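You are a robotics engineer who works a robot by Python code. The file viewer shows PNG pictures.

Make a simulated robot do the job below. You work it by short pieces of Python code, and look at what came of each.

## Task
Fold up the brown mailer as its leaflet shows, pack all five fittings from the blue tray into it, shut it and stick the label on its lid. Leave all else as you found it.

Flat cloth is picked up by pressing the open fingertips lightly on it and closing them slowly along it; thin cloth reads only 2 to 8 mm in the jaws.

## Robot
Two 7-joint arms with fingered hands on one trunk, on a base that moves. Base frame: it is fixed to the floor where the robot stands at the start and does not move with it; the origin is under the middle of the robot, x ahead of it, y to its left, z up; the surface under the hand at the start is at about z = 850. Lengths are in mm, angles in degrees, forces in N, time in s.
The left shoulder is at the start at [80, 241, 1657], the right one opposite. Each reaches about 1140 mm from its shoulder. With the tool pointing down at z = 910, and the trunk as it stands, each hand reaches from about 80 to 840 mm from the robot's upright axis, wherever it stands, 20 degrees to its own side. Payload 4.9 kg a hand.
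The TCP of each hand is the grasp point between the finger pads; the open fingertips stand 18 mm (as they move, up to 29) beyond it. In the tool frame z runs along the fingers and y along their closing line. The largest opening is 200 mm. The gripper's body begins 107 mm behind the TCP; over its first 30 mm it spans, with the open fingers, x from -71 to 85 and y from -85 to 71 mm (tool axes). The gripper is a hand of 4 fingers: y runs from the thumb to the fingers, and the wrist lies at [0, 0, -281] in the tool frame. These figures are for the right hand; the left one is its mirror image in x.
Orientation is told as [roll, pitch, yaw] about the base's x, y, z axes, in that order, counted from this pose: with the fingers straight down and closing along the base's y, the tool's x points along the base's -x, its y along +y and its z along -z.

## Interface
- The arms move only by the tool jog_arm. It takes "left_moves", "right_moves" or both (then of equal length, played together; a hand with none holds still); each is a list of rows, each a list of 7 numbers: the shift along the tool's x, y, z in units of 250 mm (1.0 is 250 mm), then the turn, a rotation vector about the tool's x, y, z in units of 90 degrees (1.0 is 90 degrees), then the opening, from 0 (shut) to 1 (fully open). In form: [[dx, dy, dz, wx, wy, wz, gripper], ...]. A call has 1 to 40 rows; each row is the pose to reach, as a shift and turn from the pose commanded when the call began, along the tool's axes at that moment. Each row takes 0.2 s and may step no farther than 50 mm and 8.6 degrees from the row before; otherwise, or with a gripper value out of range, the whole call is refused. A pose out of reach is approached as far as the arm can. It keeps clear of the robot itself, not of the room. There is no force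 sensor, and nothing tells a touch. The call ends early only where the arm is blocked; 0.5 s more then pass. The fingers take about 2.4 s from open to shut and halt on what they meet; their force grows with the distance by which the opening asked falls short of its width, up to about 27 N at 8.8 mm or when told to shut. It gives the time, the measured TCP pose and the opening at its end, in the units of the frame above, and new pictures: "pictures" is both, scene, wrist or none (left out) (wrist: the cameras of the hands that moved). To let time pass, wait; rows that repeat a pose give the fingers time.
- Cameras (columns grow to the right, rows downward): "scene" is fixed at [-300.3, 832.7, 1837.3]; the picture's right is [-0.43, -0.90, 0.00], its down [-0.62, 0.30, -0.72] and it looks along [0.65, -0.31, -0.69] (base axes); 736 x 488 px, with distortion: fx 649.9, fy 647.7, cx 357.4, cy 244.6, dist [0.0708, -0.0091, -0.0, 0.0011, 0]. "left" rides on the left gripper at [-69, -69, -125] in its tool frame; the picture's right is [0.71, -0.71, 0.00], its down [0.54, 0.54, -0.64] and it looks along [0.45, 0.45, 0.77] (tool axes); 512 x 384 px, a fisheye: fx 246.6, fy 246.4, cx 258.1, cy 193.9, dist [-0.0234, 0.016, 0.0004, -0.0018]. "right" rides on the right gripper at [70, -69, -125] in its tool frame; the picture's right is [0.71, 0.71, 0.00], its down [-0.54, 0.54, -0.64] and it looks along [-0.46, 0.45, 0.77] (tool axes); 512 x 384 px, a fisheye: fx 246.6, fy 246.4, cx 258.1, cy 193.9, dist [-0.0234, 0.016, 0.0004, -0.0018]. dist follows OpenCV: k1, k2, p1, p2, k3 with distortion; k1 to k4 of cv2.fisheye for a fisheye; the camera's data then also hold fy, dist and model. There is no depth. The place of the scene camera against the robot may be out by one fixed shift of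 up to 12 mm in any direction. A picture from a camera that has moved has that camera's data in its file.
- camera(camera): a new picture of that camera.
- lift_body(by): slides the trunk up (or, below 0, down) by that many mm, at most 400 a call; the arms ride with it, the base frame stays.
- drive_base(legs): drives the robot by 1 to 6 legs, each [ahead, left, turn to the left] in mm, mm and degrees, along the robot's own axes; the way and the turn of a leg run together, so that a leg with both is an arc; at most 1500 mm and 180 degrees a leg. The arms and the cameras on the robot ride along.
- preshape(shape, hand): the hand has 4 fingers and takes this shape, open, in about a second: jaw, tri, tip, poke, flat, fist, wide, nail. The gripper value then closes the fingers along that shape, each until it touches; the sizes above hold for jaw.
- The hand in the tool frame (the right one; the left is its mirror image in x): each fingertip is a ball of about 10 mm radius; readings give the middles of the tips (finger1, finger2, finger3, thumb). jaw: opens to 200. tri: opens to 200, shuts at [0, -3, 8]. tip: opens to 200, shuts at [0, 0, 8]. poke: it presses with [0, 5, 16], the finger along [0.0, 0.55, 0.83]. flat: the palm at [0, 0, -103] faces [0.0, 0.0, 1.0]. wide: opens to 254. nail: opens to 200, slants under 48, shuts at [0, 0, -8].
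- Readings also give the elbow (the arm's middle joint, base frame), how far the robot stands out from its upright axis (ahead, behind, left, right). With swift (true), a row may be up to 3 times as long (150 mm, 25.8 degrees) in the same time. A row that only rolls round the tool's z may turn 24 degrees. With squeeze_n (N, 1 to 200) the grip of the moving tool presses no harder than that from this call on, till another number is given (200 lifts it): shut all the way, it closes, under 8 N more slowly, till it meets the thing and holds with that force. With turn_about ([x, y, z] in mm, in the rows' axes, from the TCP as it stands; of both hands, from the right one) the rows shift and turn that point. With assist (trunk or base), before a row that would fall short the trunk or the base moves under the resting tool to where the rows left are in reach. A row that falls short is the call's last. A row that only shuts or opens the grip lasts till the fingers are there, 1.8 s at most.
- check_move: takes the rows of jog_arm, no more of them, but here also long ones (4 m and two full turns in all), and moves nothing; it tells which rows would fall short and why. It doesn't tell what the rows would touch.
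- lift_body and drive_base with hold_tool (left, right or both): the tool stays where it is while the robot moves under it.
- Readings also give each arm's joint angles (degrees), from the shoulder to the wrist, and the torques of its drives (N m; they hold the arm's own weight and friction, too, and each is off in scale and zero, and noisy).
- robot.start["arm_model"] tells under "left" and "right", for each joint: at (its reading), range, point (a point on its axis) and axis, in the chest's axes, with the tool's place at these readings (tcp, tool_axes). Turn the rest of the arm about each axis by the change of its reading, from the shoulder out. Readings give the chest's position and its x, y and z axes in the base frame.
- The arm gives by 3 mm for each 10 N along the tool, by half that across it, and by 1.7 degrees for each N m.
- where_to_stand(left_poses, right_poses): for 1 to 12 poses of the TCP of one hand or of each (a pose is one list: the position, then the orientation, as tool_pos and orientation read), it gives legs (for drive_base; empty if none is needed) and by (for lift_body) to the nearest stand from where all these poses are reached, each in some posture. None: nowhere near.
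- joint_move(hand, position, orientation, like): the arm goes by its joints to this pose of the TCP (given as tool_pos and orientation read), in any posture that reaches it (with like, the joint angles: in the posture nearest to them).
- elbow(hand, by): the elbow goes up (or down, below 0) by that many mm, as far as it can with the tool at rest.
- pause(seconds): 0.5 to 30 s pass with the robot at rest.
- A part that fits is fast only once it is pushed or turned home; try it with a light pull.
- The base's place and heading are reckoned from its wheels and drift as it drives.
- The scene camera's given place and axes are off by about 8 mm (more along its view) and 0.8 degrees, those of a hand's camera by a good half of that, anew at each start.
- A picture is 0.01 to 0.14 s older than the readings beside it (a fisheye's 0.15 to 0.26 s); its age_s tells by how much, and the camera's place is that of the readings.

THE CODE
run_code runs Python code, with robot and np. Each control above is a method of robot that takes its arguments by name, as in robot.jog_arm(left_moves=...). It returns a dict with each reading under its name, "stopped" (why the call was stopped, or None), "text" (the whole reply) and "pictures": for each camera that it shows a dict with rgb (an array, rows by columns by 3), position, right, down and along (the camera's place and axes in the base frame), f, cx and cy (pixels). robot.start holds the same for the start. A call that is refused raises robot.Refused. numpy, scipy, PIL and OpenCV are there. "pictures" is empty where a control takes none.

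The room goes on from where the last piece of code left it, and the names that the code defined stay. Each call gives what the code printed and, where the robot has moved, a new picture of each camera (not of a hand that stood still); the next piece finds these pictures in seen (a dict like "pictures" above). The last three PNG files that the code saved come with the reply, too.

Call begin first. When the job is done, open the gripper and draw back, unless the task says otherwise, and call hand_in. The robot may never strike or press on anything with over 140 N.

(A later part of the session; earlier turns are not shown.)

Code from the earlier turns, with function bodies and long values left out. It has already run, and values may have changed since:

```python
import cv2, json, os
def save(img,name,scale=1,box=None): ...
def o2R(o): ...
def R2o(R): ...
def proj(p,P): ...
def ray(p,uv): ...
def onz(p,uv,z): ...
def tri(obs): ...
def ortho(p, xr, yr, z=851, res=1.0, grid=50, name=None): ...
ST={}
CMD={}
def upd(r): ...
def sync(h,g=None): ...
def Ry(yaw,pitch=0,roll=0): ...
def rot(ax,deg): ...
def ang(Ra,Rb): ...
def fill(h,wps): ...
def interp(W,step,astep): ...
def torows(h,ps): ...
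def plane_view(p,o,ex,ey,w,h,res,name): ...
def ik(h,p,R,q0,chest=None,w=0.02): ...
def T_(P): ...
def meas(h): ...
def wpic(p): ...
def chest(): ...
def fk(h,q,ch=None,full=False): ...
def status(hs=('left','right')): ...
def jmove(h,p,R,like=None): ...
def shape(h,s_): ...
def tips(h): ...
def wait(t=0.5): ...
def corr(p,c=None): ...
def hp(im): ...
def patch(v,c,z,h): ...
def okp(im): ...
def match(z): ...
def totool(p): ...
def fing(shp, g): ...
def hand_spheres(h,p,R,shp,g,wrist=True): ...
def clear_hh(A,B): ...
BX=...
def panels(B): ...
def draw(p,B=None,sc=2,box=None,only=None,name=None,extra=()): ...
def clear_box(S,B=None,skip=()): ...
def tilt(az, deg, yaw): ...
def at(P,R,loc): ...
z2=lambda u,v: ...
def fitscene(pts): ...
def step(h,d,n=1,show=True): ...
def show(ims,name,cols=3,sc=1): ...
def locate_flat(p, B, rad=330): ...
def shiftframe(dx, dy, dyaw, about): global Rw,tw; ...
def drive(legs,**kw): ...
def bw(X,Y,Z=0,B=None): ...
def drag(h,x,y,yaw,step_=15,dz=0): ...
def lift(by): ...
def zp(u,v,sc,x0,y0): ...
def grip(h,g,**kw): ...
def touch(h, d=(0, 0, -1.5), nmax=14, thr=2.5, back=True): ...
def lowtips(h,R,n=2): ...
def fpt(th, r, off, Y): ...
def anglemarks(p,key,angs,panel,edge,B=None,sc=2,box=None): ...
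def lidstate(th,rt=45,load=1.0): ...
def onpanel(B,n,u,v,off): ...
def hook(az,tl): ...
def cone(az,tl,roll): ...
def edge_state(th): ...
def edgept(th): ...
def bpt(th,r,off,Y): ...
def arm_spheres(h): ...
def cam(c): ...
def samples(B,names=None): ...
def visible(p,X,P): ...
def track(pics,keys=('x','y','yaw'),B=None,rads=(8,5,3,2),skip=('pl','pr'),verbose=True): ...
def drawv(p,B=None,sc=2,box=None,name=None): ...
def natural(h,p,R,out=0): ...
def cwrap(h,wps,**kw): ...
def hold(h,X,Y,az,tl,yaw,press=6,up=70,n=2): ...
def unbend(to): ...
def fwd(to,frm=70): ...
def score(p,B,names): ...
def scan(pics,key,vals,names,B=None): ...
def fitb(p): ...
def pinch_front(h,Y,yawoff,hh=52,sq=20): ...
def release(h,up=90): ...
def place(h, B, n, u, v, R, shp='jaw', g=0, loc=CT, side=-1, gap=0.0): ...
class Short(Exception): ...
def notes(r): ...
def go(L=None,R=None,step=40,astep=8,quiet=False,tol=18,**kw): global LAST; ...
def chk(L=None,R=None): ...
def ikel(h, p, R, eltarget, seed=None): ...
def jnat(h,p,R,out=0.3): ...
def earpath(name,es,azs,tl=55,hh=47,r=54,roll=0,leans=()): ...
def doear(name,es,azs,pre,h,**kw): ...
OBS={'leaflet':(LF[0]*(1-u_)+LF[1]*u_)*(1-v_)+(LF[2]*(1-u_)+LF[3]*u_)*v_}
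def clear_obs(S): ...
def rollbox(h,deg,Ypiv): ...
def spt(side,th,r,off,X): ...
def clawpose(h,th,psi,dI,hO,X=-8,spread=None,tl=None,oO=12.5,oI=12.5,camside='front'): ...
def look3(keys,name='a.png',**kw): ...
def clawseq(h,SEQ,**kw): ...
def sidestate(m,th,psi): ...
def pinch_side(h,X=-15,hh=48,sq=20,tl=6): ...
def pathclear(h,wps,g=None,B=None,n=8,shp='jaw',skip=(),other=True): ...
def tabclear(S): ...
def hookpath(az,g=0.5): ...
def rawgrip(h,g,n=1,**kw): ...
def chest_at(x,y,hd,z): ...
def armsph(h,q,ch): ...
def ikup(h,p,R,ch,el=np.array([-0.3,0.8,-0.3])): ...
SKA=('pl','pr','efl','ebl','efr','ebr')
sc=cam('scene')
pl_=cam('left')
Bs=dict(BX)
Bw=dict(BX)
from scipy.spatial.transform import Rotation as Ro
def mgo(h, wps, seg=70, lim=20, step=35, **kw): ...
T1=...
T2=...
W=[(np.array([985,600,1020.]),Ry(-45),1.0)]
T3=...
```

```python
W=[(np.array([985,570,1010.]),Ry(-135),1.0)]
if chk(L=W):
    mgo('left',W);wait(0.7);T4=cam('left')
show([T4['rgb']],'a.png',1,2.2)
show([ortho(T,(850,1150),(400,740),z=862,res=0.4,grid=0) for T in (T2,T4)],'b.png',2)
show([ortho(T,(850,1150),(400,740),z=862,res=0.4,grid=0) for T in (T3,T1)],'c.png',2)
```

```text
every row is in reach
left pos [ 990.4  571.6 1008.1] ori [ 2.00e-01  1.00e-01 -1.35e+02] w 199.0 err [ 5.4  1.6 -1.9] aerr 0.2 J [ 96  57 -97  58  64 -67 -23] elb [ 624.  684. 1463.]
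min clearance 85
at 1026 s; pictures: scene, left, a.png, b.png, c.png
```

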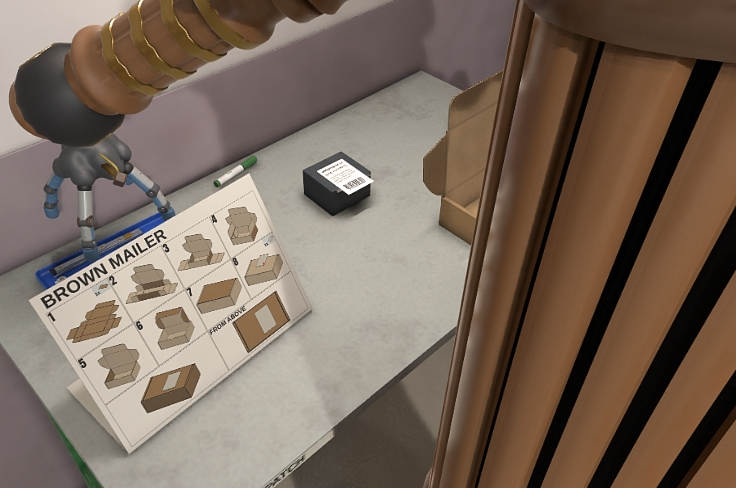

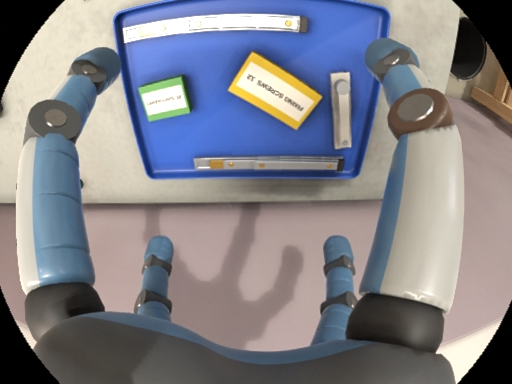

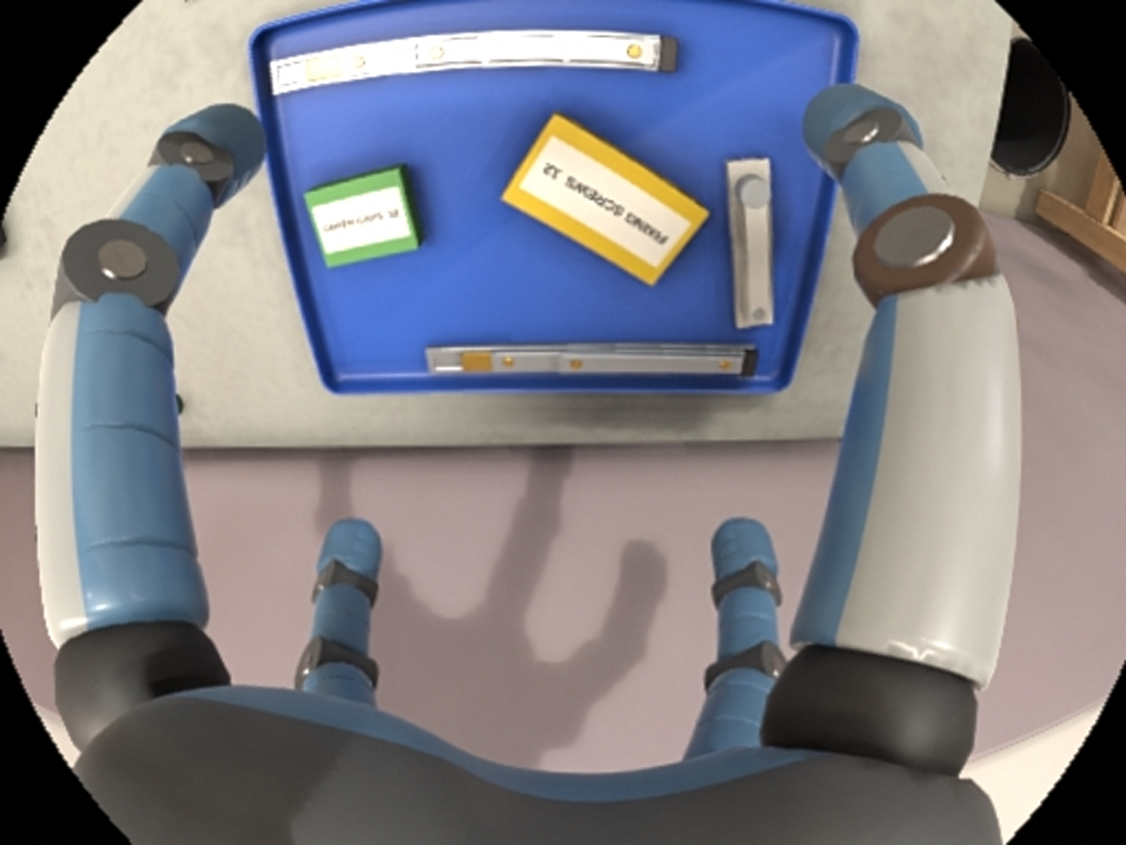

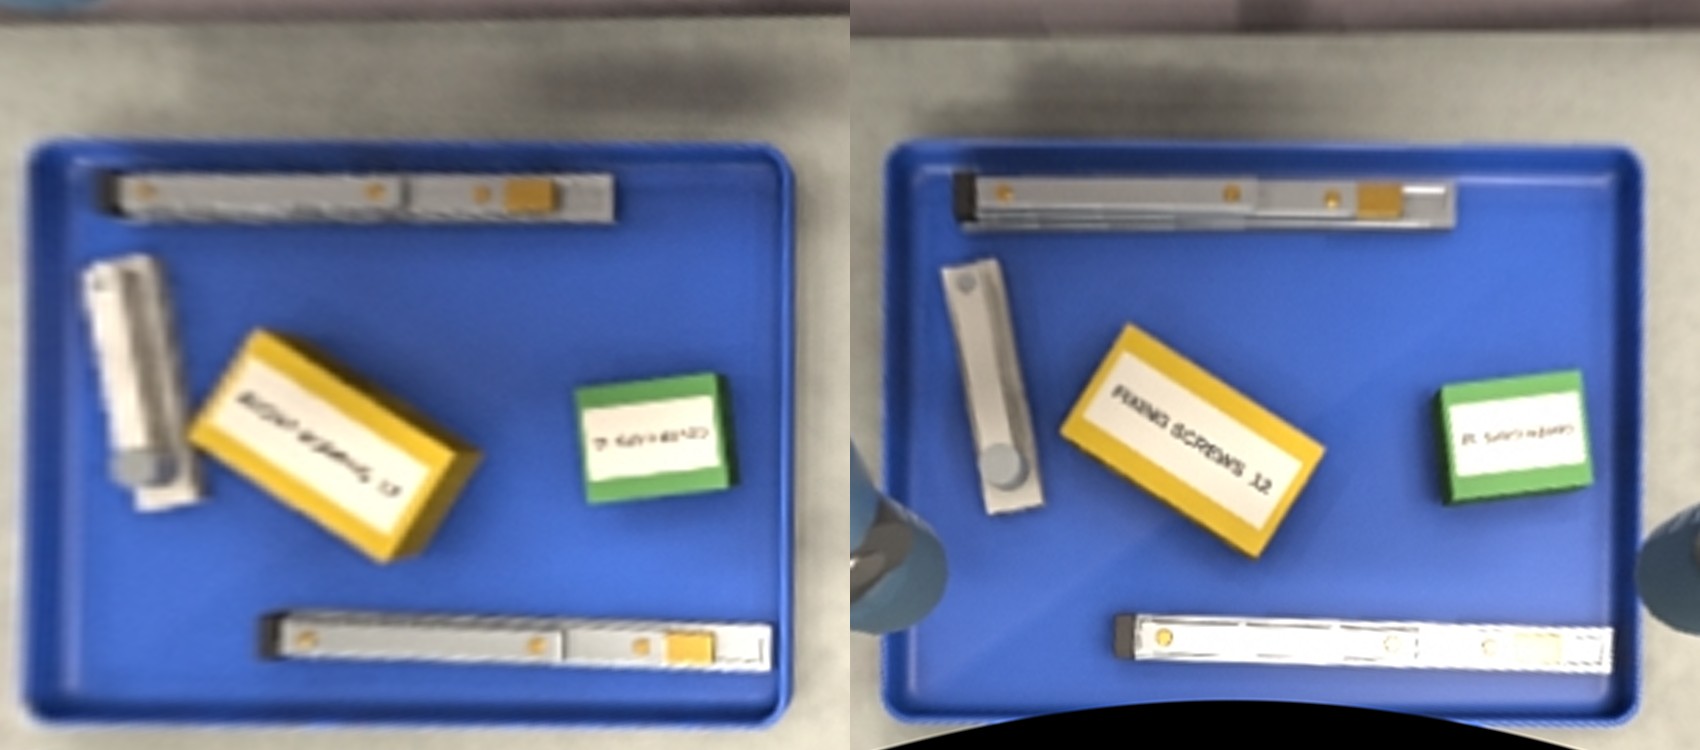

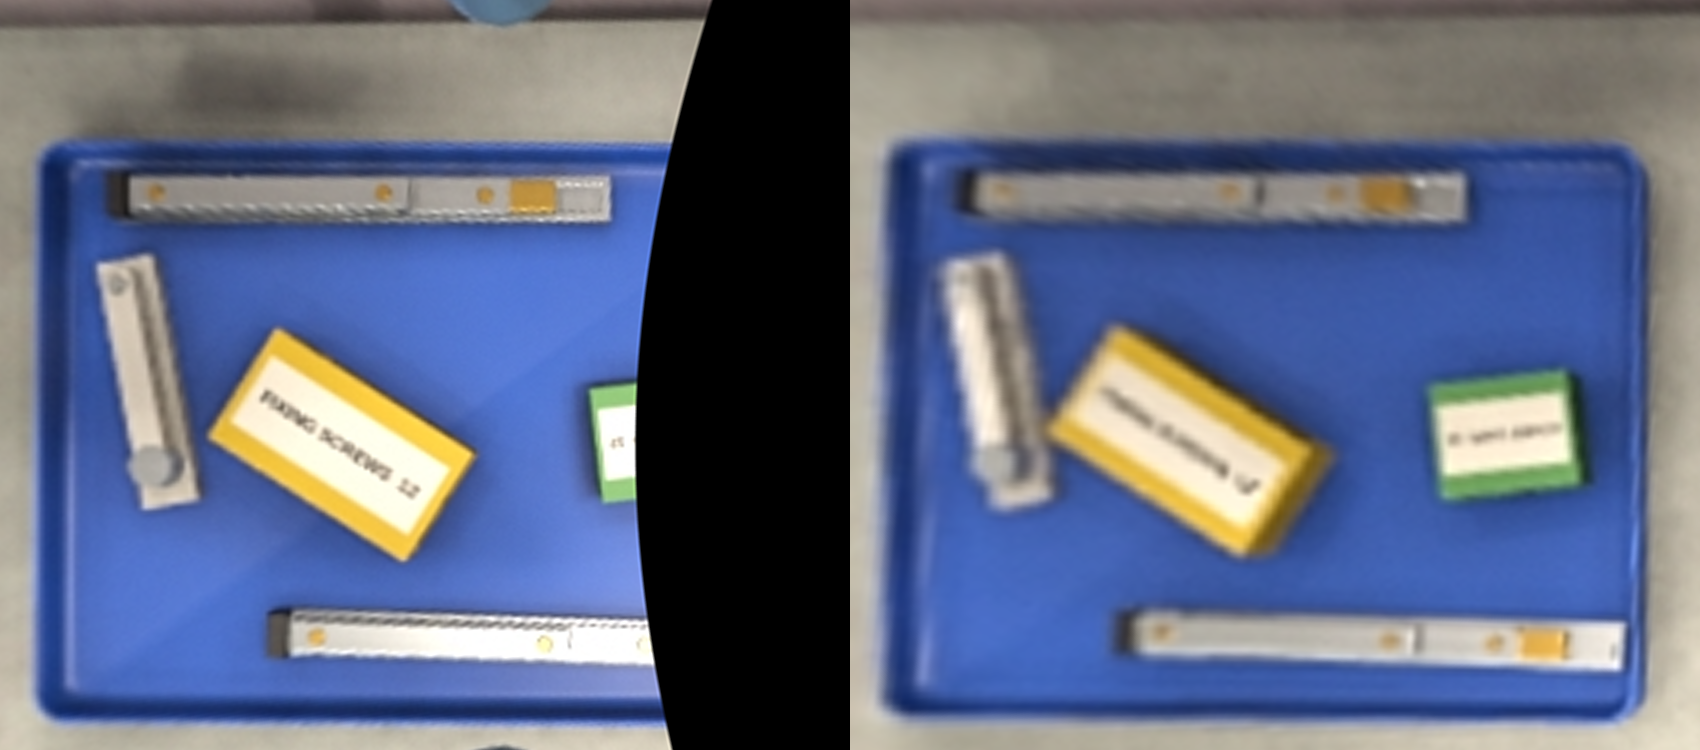

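```python
def o2uv(T,u,v,x1=1150,y1=740,res=0.4,z=862): return proj(T,np.array([x1-v*res,y1-u*res,z]))
F={'yel_a':{2:(258,329),4:(280,321),3:(277,327)},'yel_b':{2:(187,436),4:(210,432),3:(208,436)},'yel_c':{2:(384,564),4:(407,558),3:(404,562)},'yel_d':{2:(455,455),4:(476,450),3:(476,455)},
'grn_a':{2:(573,388),4:(591,386),3:(588,386)},'grn_b':{2:(588,505),4:(603,501),3:(601,502)},'grn_c':{2:(729,489),4:(743,485)},'grn_d':{2:(718,374),4:(730,369)},
's1_r1':{2:(145,191),4:(154,192),3:(156,192)},'s1_r2':{2:(376,191),4:(382,193),3:(384,193)},'s1_r3':{2:(482,194),4:(482,198),3:(485,195)},'s1_blk':{2:(530,195),4:(529,199),3:(532,196)},'s1_e1':{2:(613,175),4:(605,181),3:(610,177)},'s1_e2':{2:(615,221),4:(605,228),3:(611,222)},
's2_r1':{2:(306,639),4:(314,637),3:(317,637)},'s2_r2':{2:(537,645),4:(542,645),3:(544,644)},'s2_r3':{2:(641,647),4:(640,647)},'s2_e1':{2:(771,625),4:(762,628)},'s2_e2':{2:(770,672),4:(761,673)},
'h_knob':{2:(136,466),4:(157,466),3:(152,467)},'h_pin':{2:(99,283),4:(116,284),3:(117,285)},'h_a':{2:(82,270),4:(91,267),3:(96,263)},'h_b':{2:(155,256),4:(148,258),3:(151,253)},'h_c':{2:(205,497),4:(194,503),3:(199,498)},'h_d':{2:(138,511),4:(138,513),3:(144,510)},
'tr_bl':{2:(32,148),4:(42,148),3:(44,148)},'tr_br':{2:(787,150),4:(787,152)},'tr_fl':{2:(28,715),4:(39,716),3:(42,715)},'tr_fr':{2:(786,715),4:(785,715)}}
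TT={2:T2,3:T3,4:T4};PT={}
for k,o in F.items():
    X,e=tri([(TT[i],o2uv(TT[i],*uv)) for i,uv in o.items()]);PT[k]=X;print(k,X.round(1),np.abs(np.array(e)).max())
print([T['position'].round() for T in (T2,T3,T4)])
```

```text
yel_a [1017.1  625.8  872.2] 0.7
yel_b [975.1 653.  871.7] 0.9
yel_c [926.3 577.  872.2] 0.9
yel_d [967.9 549.9 871.6] 1.4
grn_a [994.1 505.7 869.5] 1.1
grn_b [948.9 500.6 868.6] 0.9
grn_c [954.7 446.1 868.2] 0.1
grn_d [1000.   450.8  867.6] 0.1
s1_r1 [1072.   677.   865.1] 0.8
s1_r2 [1072.1  586.8  864.2] 0.7
s1_r3 [1072.   546.8  861.5] 0.6
s1_blk [1071.8  527.9  861.1] 0.5
s1_e1 [1080.8  496.4  858. ] 0.5
s1_e2 [1062.6  496.   857. ] 0.5
s2_r1 [895.6 613.3 865.6] 1.1
s2_r2 [892.6 523.2 864.2] 0.8
s2_r3 [891.1 483.8 861.6] 0.0
s2_e1 [898.9 432.9 857.8] 0.0
s2_e2 [880.3 433.3 858. ] 0.3
h_knob [963.  674.9 869.9] 1.3
h_pin [1034.5  690.9  868. ] 1.0
h_a [1042.1  701.2  865.5] 1.4
h_b [1049.   682.   858.4] 0.5
h_c [950.3 664.  856. ] 0.3
h_d [945.4 684.4 861.3] 1.0
tr_bl [1089.   721.1  865.5] 0.7
tr_br [1089.7  425.1  861.8] 0.2
tr_fl [865.2 721.5 866.5] 0.9
tr_fr [863.9 425.7 861.6] 0.0
[array([ 975.,  346., 1151.]), array([ 975.,  512., 1142.]), array([ 894.,  583., 1129.])]
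at 1026 s; pictures: none, as the robot has not moved
```

```python
for uv in [(647,143),(665,228),(667,423),(655,466)]: print(onz(T1,zp(*uv,2,0,0),851).round())
# add leaflet supports and the back wall to the obstacles
sup=[]
for yy in np.arange(370,791,30):
    for t in np.linspace(0,1,8): sup.append([835-t*60,yy,852+t*230])
OBS['stand']=np.array(sup,float)
OBS['wall']=np.array([[1146,y,z] for y in np.arange(300,900,25) for z in np.arange(860,1500,25)],float)
RG=Ry(-45-1.9)
W=[(np.array([960,540,990.]),Ry(-80),0.22),(np.array([905,525,950.]),RG,0.22),(np.array([898,525,905.]),RG,0.22)]
pathclear('left',W)
if chk(L=W):
    mgo('left',W,lim=12);grip('left',0.22);wait(0.7);T5=cam('left');print(tips('left'))
    show([T5['rgb']],'a.png',1,2.5)
```

```text
[828. 379. 851.]
[810. 462. 851.]
[785. 717. 851.]
[792. 799. 851.]
[960. 540. 990.] {} other 921 zmin 972 obs 74
[905. 525. 950.] {} other 908 zmin 932 obs 44
[898. 525. 905.] {} other 908 zmin 887 obs 28
every row is in reach
left pos [899.7 526.4 902.2] ori [ -0.3   0.  -46.8] w 44.5 err [ 1.7  1.4 -2.8] aerr 0.3 J [101  41 -92  61  46 -67  66] elb [ 549.  646. 1374.]
min clearance 29
left width 44.5
[[920.7 504.1 895.1]
 [923.2 548.1 894.7]
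 [877.  549.7 895.5]
 [875.8 504.8 894.9]]
at 1033 s; pictures: scene, left, a.png
```

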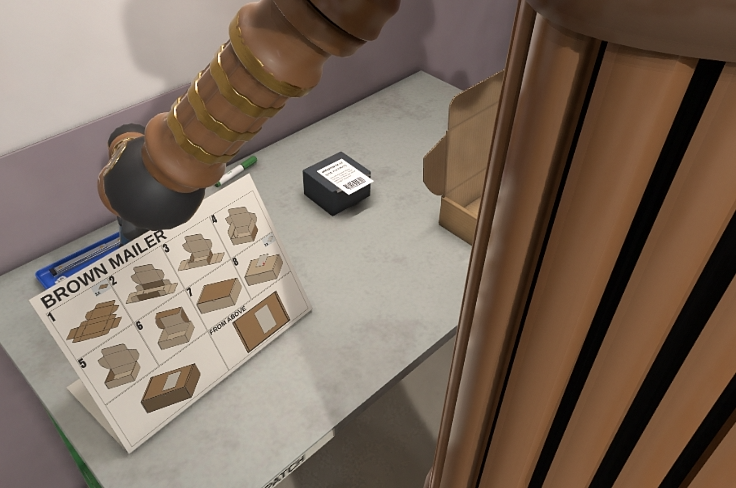

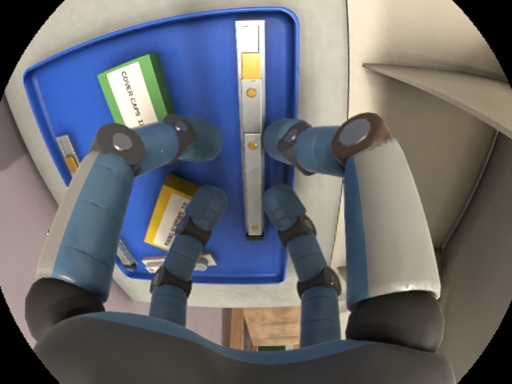

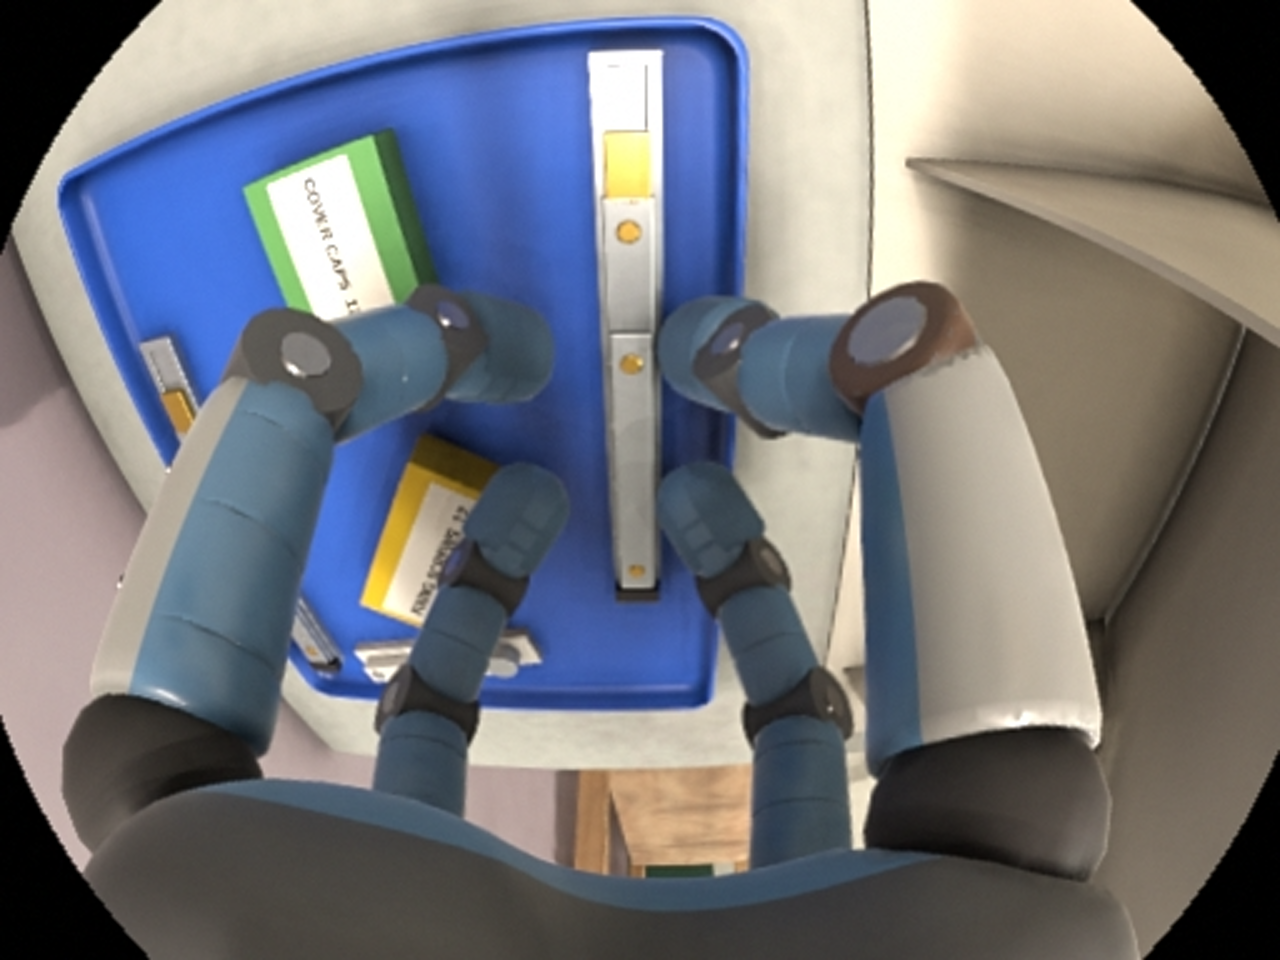

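```python
def orthotips(T,xr,yr,z,res,h='left',grid=10):
    im=ortho(T,xr,yr,z=z,res=res,grid=grid)
    for t in tips(h): cv2.circle(im,(int((yr[1]-t[1])/res),int((xr[1]-t[0])/res)),int(10/res),(255,0,0),1)
    return im
show([orthotips(T5,(850,960),(410,650),z,0.2) for z in (858,)],'a.png',1)
show([orthotips(T5,(850,960),(410,650),z,0.2) for z in (864,)],'b.png',1)
```

```text
at 1033 s; pictures: a.png, b.png
```

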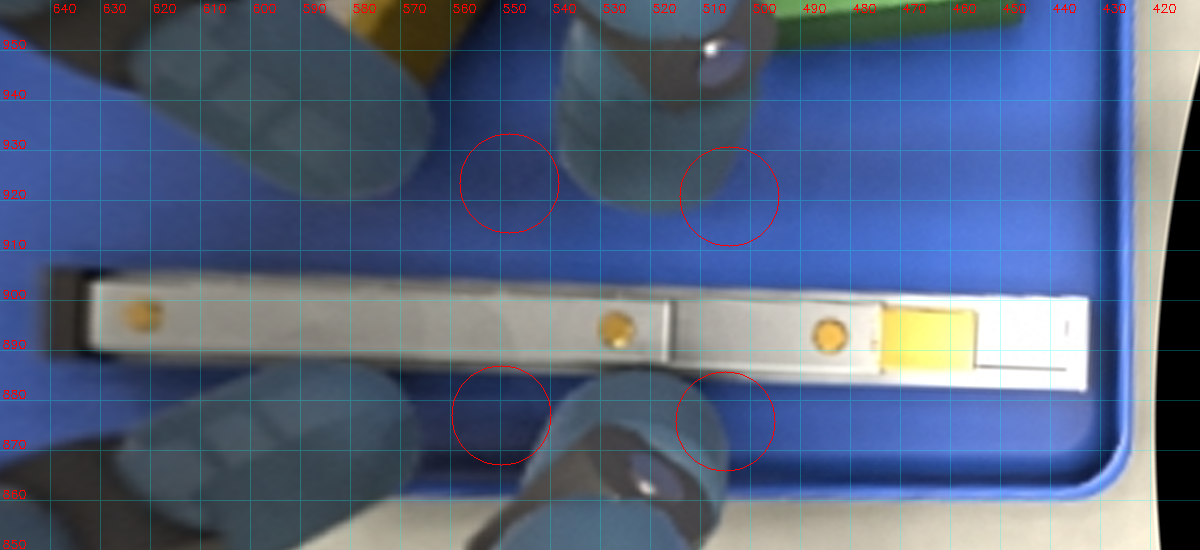

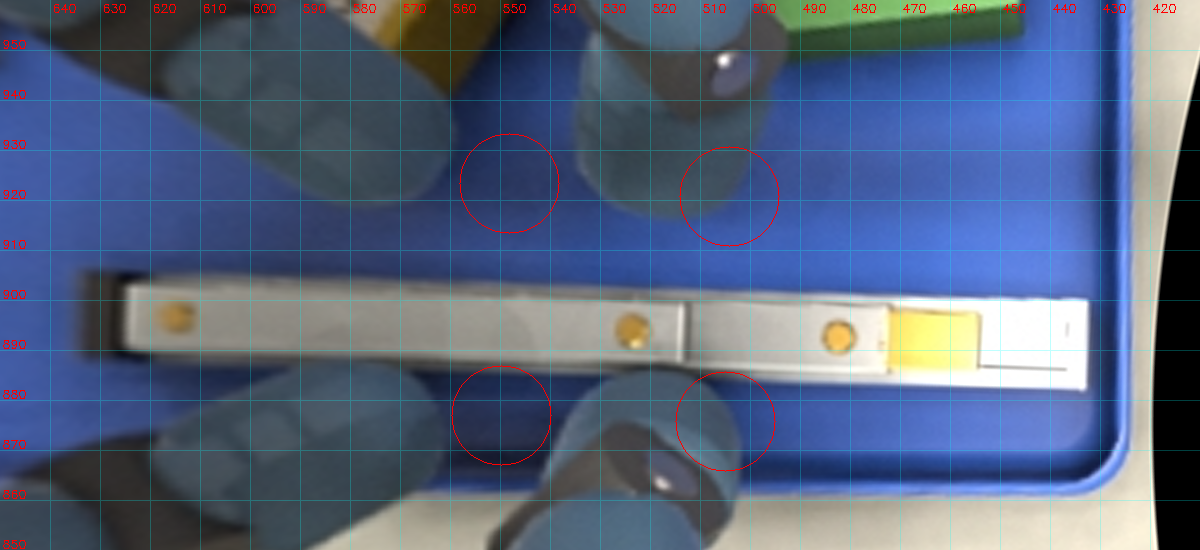

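```python
def servo(h,p,R=None,n=3,tol=0.9,axes=(1,1,1)):
    p=np.array(p,float)
    for i in range(n):
        e=(p-meas(h)[0])*np.array(axes)
        if np.abs(e).max()<tol: break
        cwrap(h,[(CMD[h][0]+np.clip(e,-8,8)*0.9,R)],quiet=True)
    return meas(h)[0]
tg=np.array([899.3,535,892.])
cwrap('left',[(tg,)],quiet=True);print(servo('left',tg))
for z in (885,880,876,873):
    cwrap('left',[(np.r_[CMD['left'][0][:2],CMD['left'][0][2]+z-meas('left')[0][2]],)],quiet=True)
    servo('left',[899.3,535,z],axes=(1,0,0),n=1)
    print(z,meas('left')[0].round(1),(meas('left')[0]-CMD['left'][0]).round(1),tips('left')[:,2],np.round(ST['left_joint torques'],1))
print(clear_obs(arm_spheres('left')));wait(0.5);T6=cam('left');show([T6['rgb']],'a.png',1,2)
```

```text
[898.76339909 533.76216544 891.        ]
885 [896.6 533.8 886.8] [ 1.3  0.5 -0.2] [879.3 878.9 879.7 879.1] [-0.9 19.8  8.4 10.6  0.3  0.   0.2]
880 [898.7 533.5 879.5] [ 1.7  0.1 -0.7] [872.  871.6 872.4 871.8] [-1.6 20.3  8.   9.6  0.4 -0.   0.2]
876 [899.  533.9 874.2] [ 2.1  0.5 -2.5] [866.7 866.3 867.1 866.5] [-0.3 20.4  8.1 10.2  0.2 -0.   0.2]
873 [899.3 534.1 873.7] [ 2.3  0.7 -1.8] [866.2 865.5 866.6 866. ] [-0.2 19.9  8.3  9.1  0.   0.   0.2]
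{'leaflet': 25, 'disp': 286, 'stand': 18, 'wall': 172}
at 1039 s; pictures: scene, left, a.png
```

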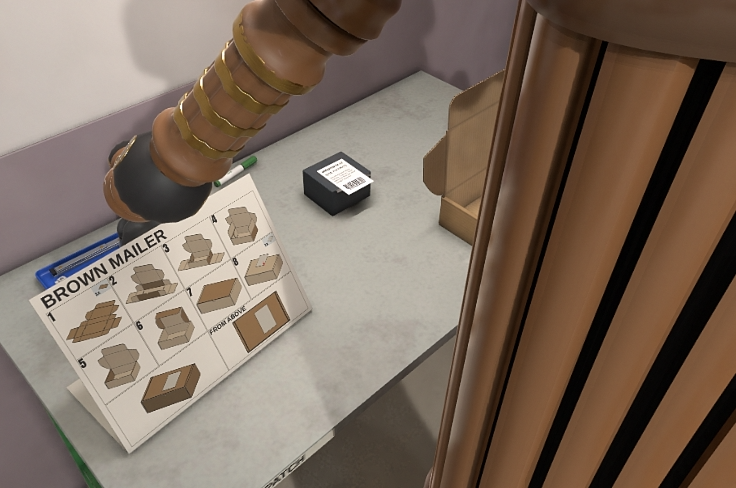

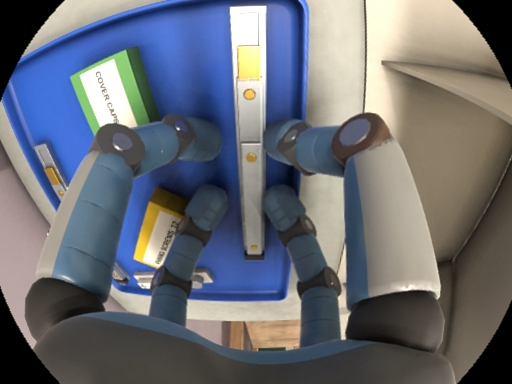

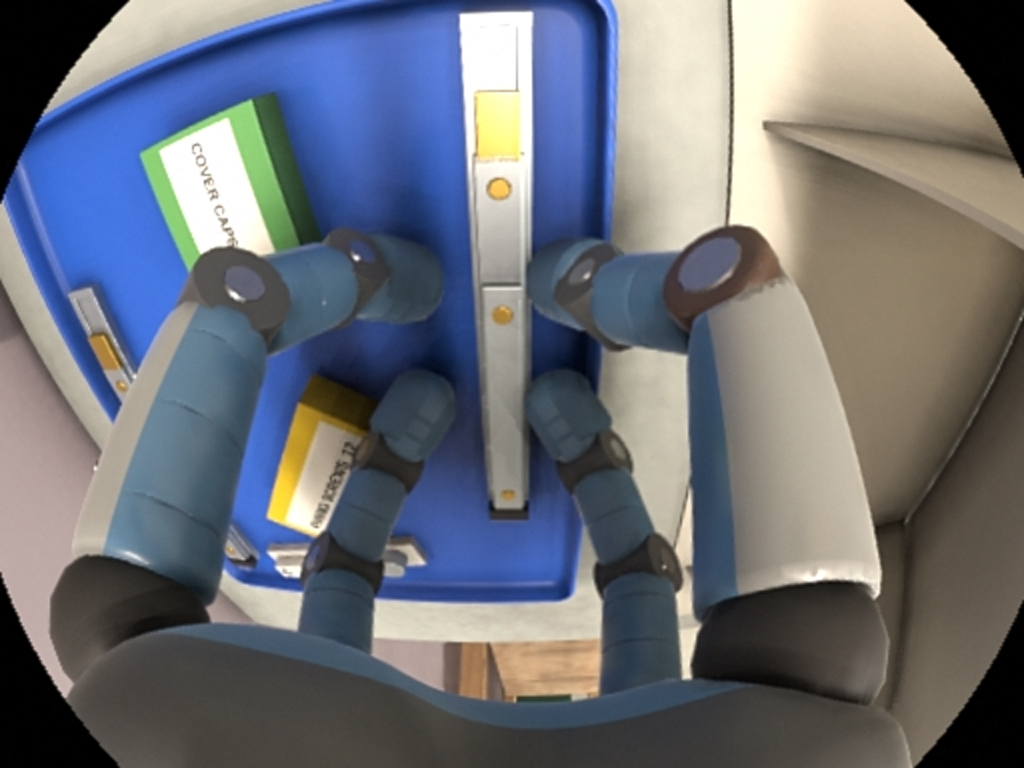

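```python
for i in range(5):
    step('left',[0.2,0,-1.5],1)
    if (meas('left')[0]-CMD['left'][0])[2]>0.8: break
step('left',[0,0,1.5],1)
grip('left',0.0,squeeze_n=14);print(ST['left_fingertips'],tips('left'))
wait(0.5);T6=cam('left');show([T6['rgb']],'a.png',1,2)
```

```text
[897.2 533.4 874. ] err [ 2.8  1.1 -1.3] a 0.1 tipz [865.2 866.5 865.6 864.9] tq [-1.1 19.8  8.2  8.2  0.   0.1  0.3]
[897.4 533.4 872.5] err [ 2.5  1.  -0.3] a 0.2 tipz [864.8 864.1 865.  864.3] tq [-1.4 18.5  7.3  7.6  0.4  0.1  0.2]
[897.6 533.4 871. ] err [2.9 0.9 2.8] a 0.2 tipz [866.4 865.3 866.6 865.9] tq [-1.4 17.9  7.   6.6  0.3  0.5  0.2]
[897.6 533.4 872.5] err [2.8 0.8 2.2] a 0.3 tipz [866.6 866.9 867.5 865.6] tq [-0.2 18.9  7.7  7.8  0.   0.3  0.2]
left width 26.5
[[-14.3, 3.8, 5.3], [-3.0, 14.4, 5.8], [17.0, -6.3, 5.0], [-0.4, -20.4, 5.0]] [[911.2 526.6 865.7]
 [911.2 542.1 865.2]
 [882.5 542.5 866. ]
 [884.  520.2 866. ]]
at 1045 s; pictures: scene, left, a.png
```

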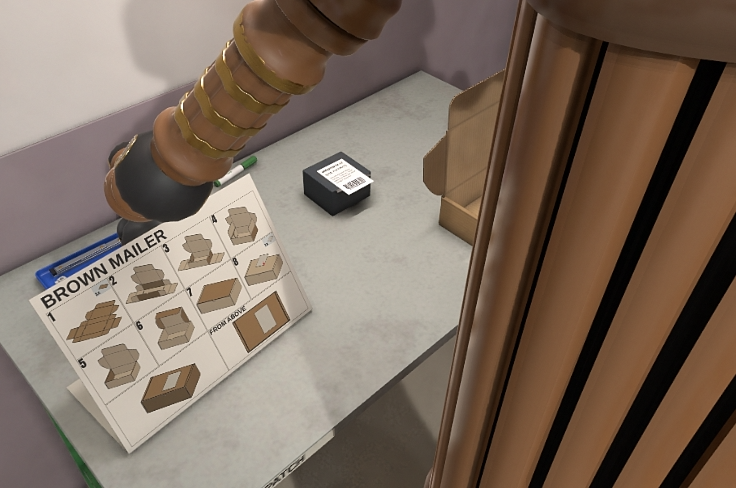

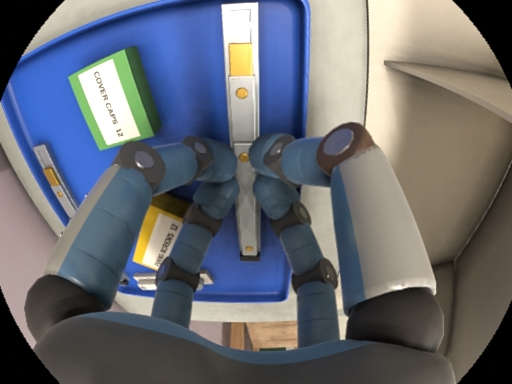

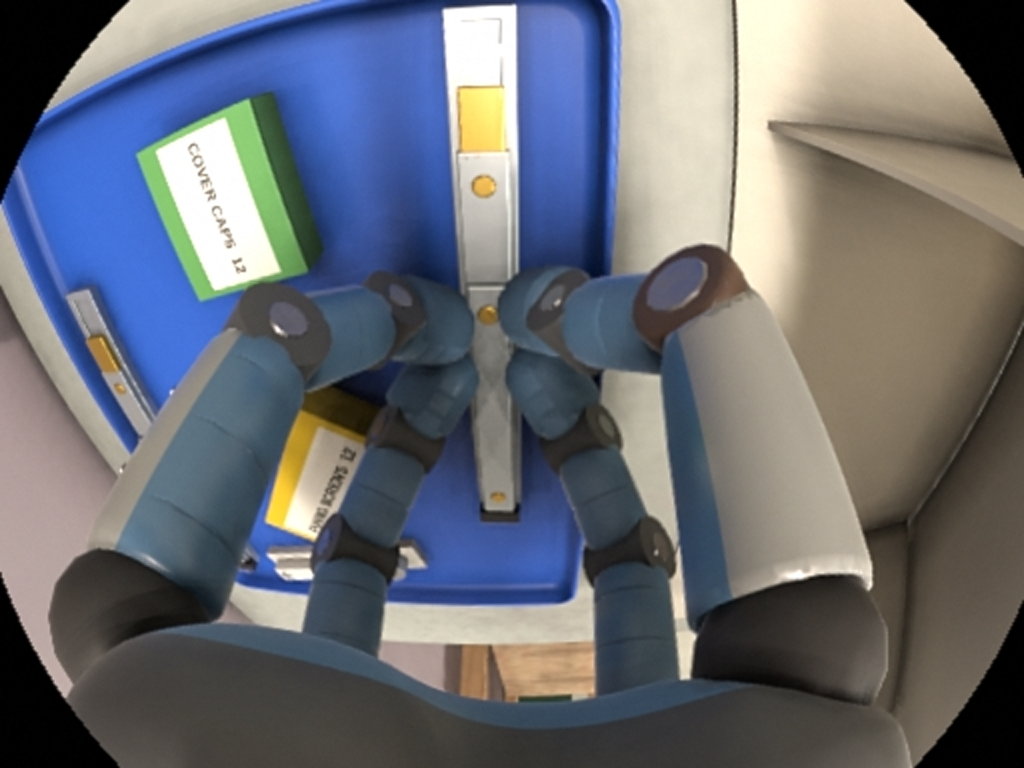

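```python
step('left',[4,0,0.5],2)
xs=tips('left')[:,0].mean();print('slide x',xs)
grip('left',0.21,squeeze_n=200);wait(0.5);Ta=cam('left')
print(servo('left',[xs,536,875],axes=(1,1,0)))
for i in range(7):
    step('left',[0,0,-1.3],1)
    if (meas('left')[0]-CMD['left'][0])[2]>1.5 and i>1: break
wait(0.5);Tb=cam('left');print(tips('left'))
show([Ta['rgb'],Tb['rgb']],'a.png',2,1.7)
```

```text
[901.6 533.4 873. ] err [ 2.1  1.5 -0.3] a 0.1 tipz [867.4 866.9 868.1 867.7] tq [-0.7 20.3  7.6  9.4  0.2  0.3  0.3]
[905.6 533.4 873.5] err [ 2.5  0.8 -1.2] a 0.2 tipz [867.  865.8 867.7 867.5] tq [-0.8 20.7  8.6  8.2  0.3  0.2  0.1]
slide x 907.0000000000001
left width 43.0
[907.05549865 536.0361674  872.9       ]
[904.1 534.  872.2] err [2.6 1.8 0.5] a 0.2 tipz [864.3 864.7 865.8 864.8] tq [-1.1 18.3  7.3  8.4  0.7  0.2  0.1]
[904.1 534.  870.9] err [2.6 1.8 1.8] a 0.2 tipz [864.3 864.7 865.8 864.8] tq [-1.4 17.   7.   7.5  0.6  0.2  0.2]
[904.1 534.  869.6] err [3.1 2.  4.1] a 0.2 tipz [865.4 865.8 865.3 866.1] tq [-1.2 17.1  5.9  6.6  0.3  0.2  0.2]
[[928.7 514.8 866.3]
 [928.7 557.  865.9]
 [885.1 557.9 865.6]
 [885.2 515.1 866.3]]
at 1051 s; pictures: scene, left, a.png
```

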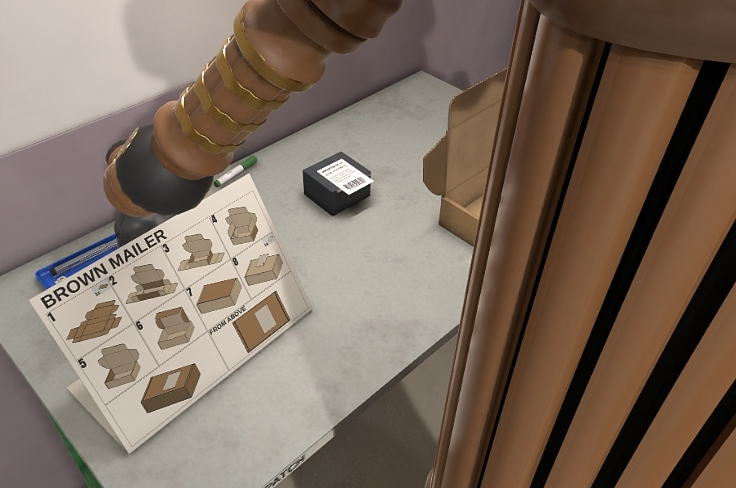

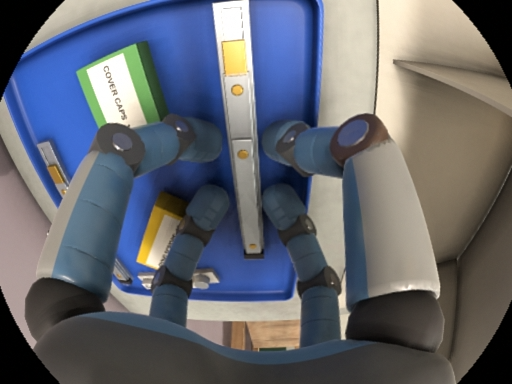

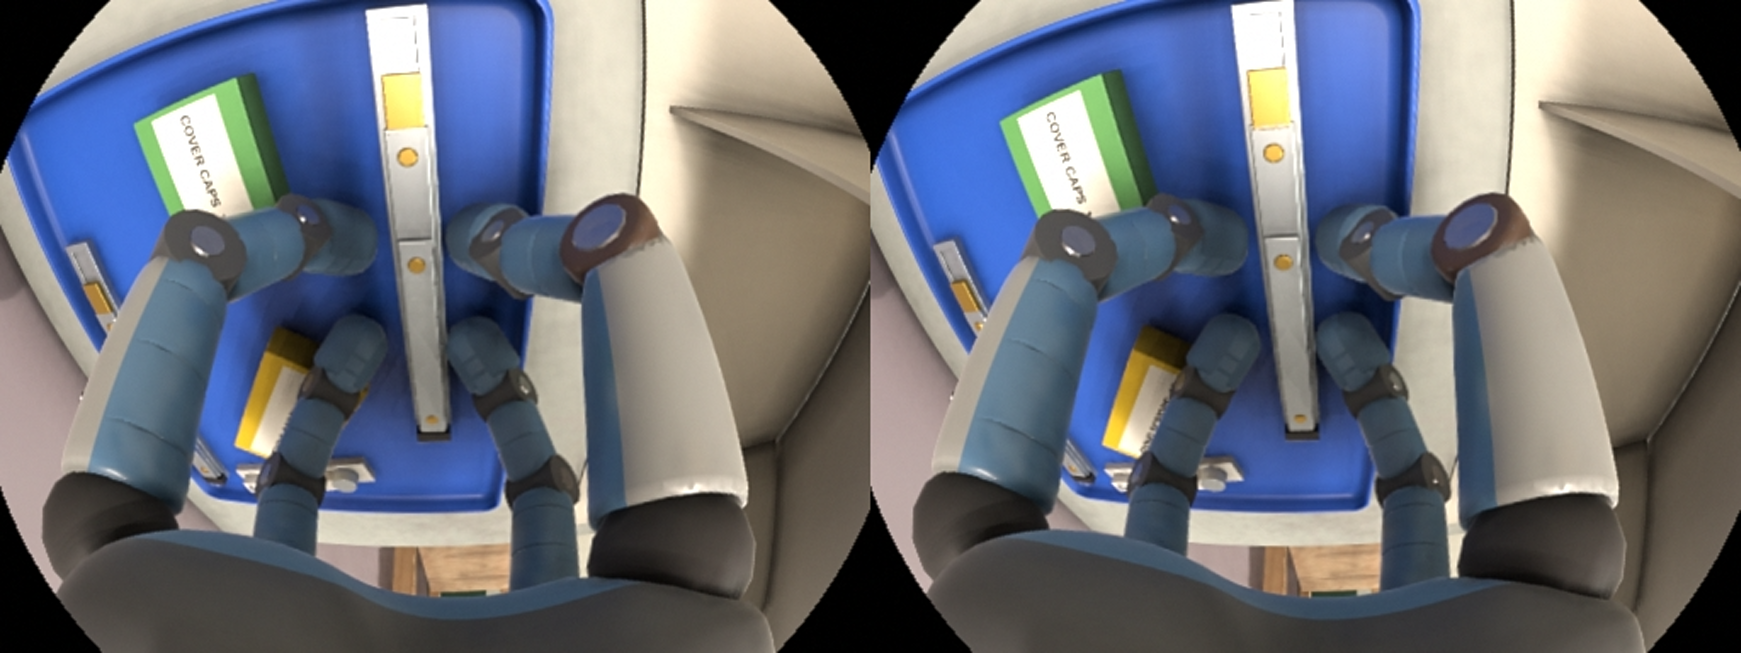

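```python
grip('left',0.0,squeeze_n=14);print(ST['left_fingertips'],tips('left'));Ta=cam('left')
zg=meas('left')[0][2];print('grasp z',zg)
step('left',[0,0,5],4)
wait(0.5);Tb=cam('left');print(ST['left_gripper_width'],ST['left_fingertips'])
show([Ta['rgb'],Tb['rgb']],'a.png',2,1.7)
```

```text
left width 21.9
[[-16.1, 5.8, 5.9], [-2.8, 16.5, 6.4], [15.0, -6.0, 5.7], [0.3, -16.7, 5.5]] [[922.3 527.8 866.3]
 [921.  544.9 865.8]
 [892.4 542.4 866.5]
 [894.7 524.4 866.7]]
grasp z 872.2
[904.1 534.  874.6] err [ 2.   1.5 -2.3] a 0.1 tipz [866.6 865.9 866.6 865.9] tq [-1.8 21.2  8.9  9.8  0.4  0.   0.1]
[904.1 534.  879.6] err [ 3.   3.9 -1.3] a 0.0 tipz [872.6 871.9 872.6 871.9] tq [-1.7 21.   9.6  9.4  0.4  0.   0.2]
[904.1 534.  884.6] err [ 2.2  2.3 -1.7] a 0.1 tipz [877.2 876.5 877.2 876.5] tq [-1.3 20.8  8.9  9.6  0.2 -0.   0.2]
[904.1 534.  889.6] err [ 1.5  2.5 -2.3] a 0.1 tipz [881.6 880.9 881.6 880.9] tq [-1.5 21.1  9.1  9.8  0.4  0.   0.1]
21.3 [[-15.8, 6.0, 5.7], [-2.8, 16.5, 6.4], [15.0, -6.0, 5.7], [0.3, -16.5, 6.4]]
at 1057 s; pictures: scene, left, a.png
```

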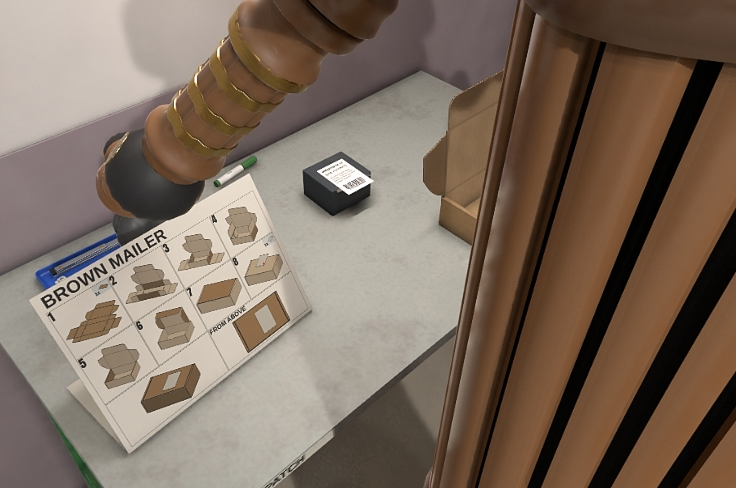

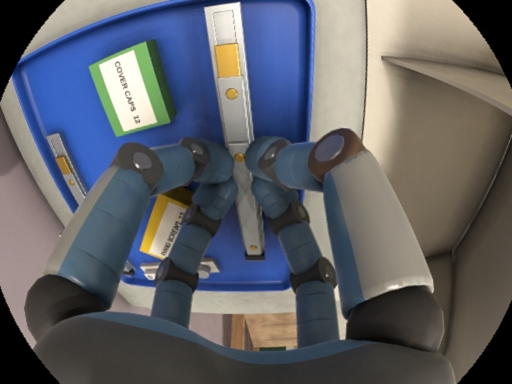

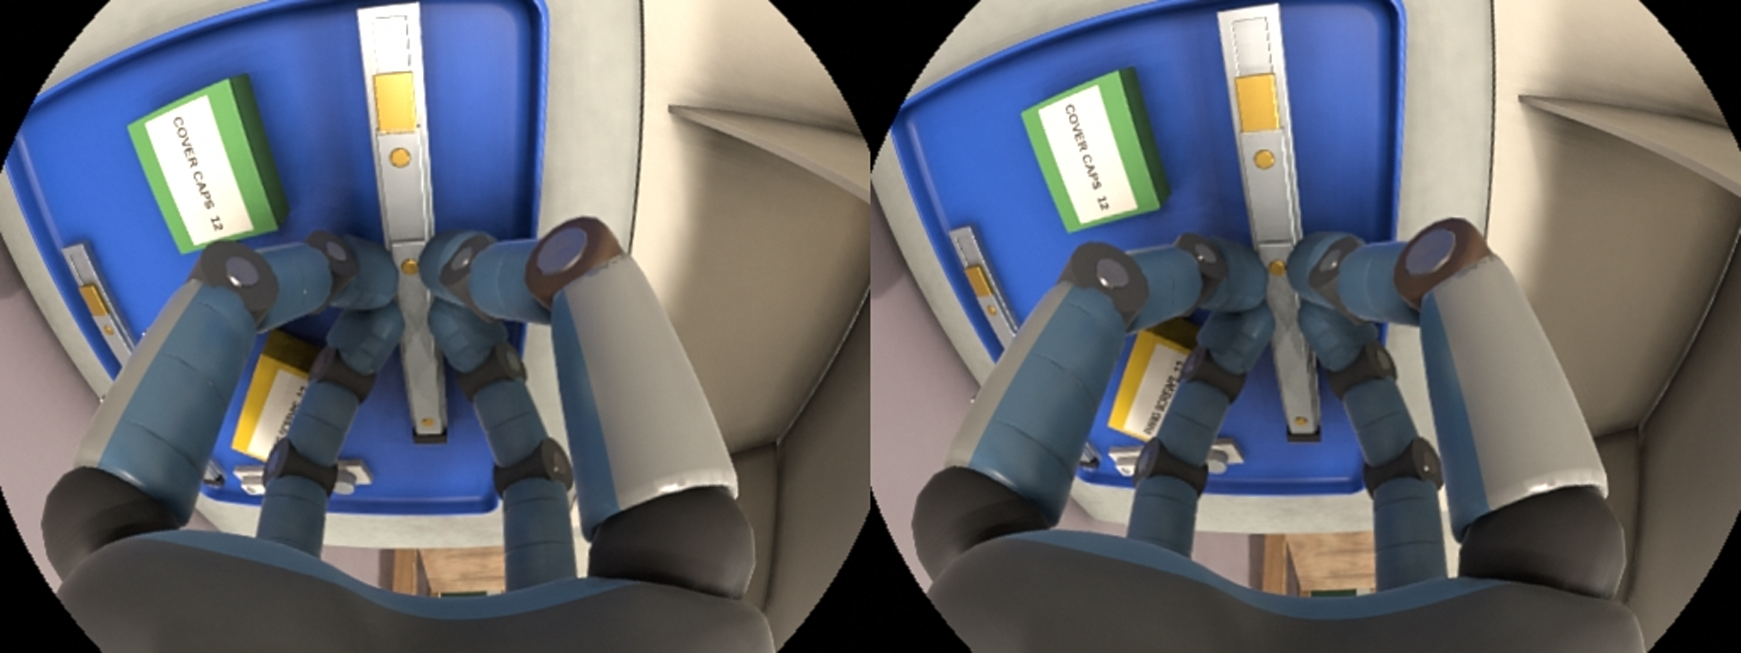

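```python
p,R=meas('left');dz=p[2]-zg
e1=onz(Tb,zp(1249-870,8,1.7,0,0),858+dz);e2=onz(Tb,zp(1304-870,438,1.7,0,0),864+dz)
print(e1.round(1),e2.round(1),np.linalg.norm(e1-e2))
cen=(e1+e2)/2;azs=np.degrees(np.arctan2(*(e2-e1)[[1,0]]));loc=R.T@(cen-p);print(loc.round(1),azs)
yaw0=R2o(R)[2];yawP=yaw0+(90+BX['yaw']-azs);print(yaw0,yawP)
RP=Ry(yawP);pB=bw(4,0,0)-RP@loc;pB[2]=990;print(pB)
W=[(np.array([925,534,985.]),),(np.array([925,200,990.]),RP),(np.array([535,190,990.]),RP),(np.array([535,pB[1],990.]),RP),(pB,RP)]
pathclear('left',W)
if chk(L=W):
    mgo('left',W[:1],step=12,lim=12);wait(1.5);Tc=cam('left');print(ST['left_gripper_width'])
    show([Tb['rgb'],Tc['rgb']],'a.png',2,1.7)
```

```text
[910.5 430.6 872.8] [902.9 630.  878.8] 199.64562593902016
[-5.2 -3.3 11.2] 92.1589527550502
-46.900000000000006 -48.958952755050205
[ 562.29955037 -142.39684813  990.        ]
[925. 534. 985.] {} other 924 zmin 884 obs 43
[925. 200. 990.] {} other 761 zmin 968 obs 57
[535. 190. 990.] {} other 416 zmin 972 obs 71
[ 535. -142.  990.] {} other 312 zmin 972 obs 228
[ 562. -142.  990.] {} other 315 zmin 972 obs 259
every row is in reach
left pos [927.4 533.5 983.9] ori [  0.    0.  -46.9] w 21.3 err [ 2.4 -0.5 -1.1] aerr 0.0 J [103  46 -92  70  48 -75  69] elb [ 562.  682. 1401.]
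min clearance 58
21.3
at 1061 s; pictures: scene, left, a.png
```

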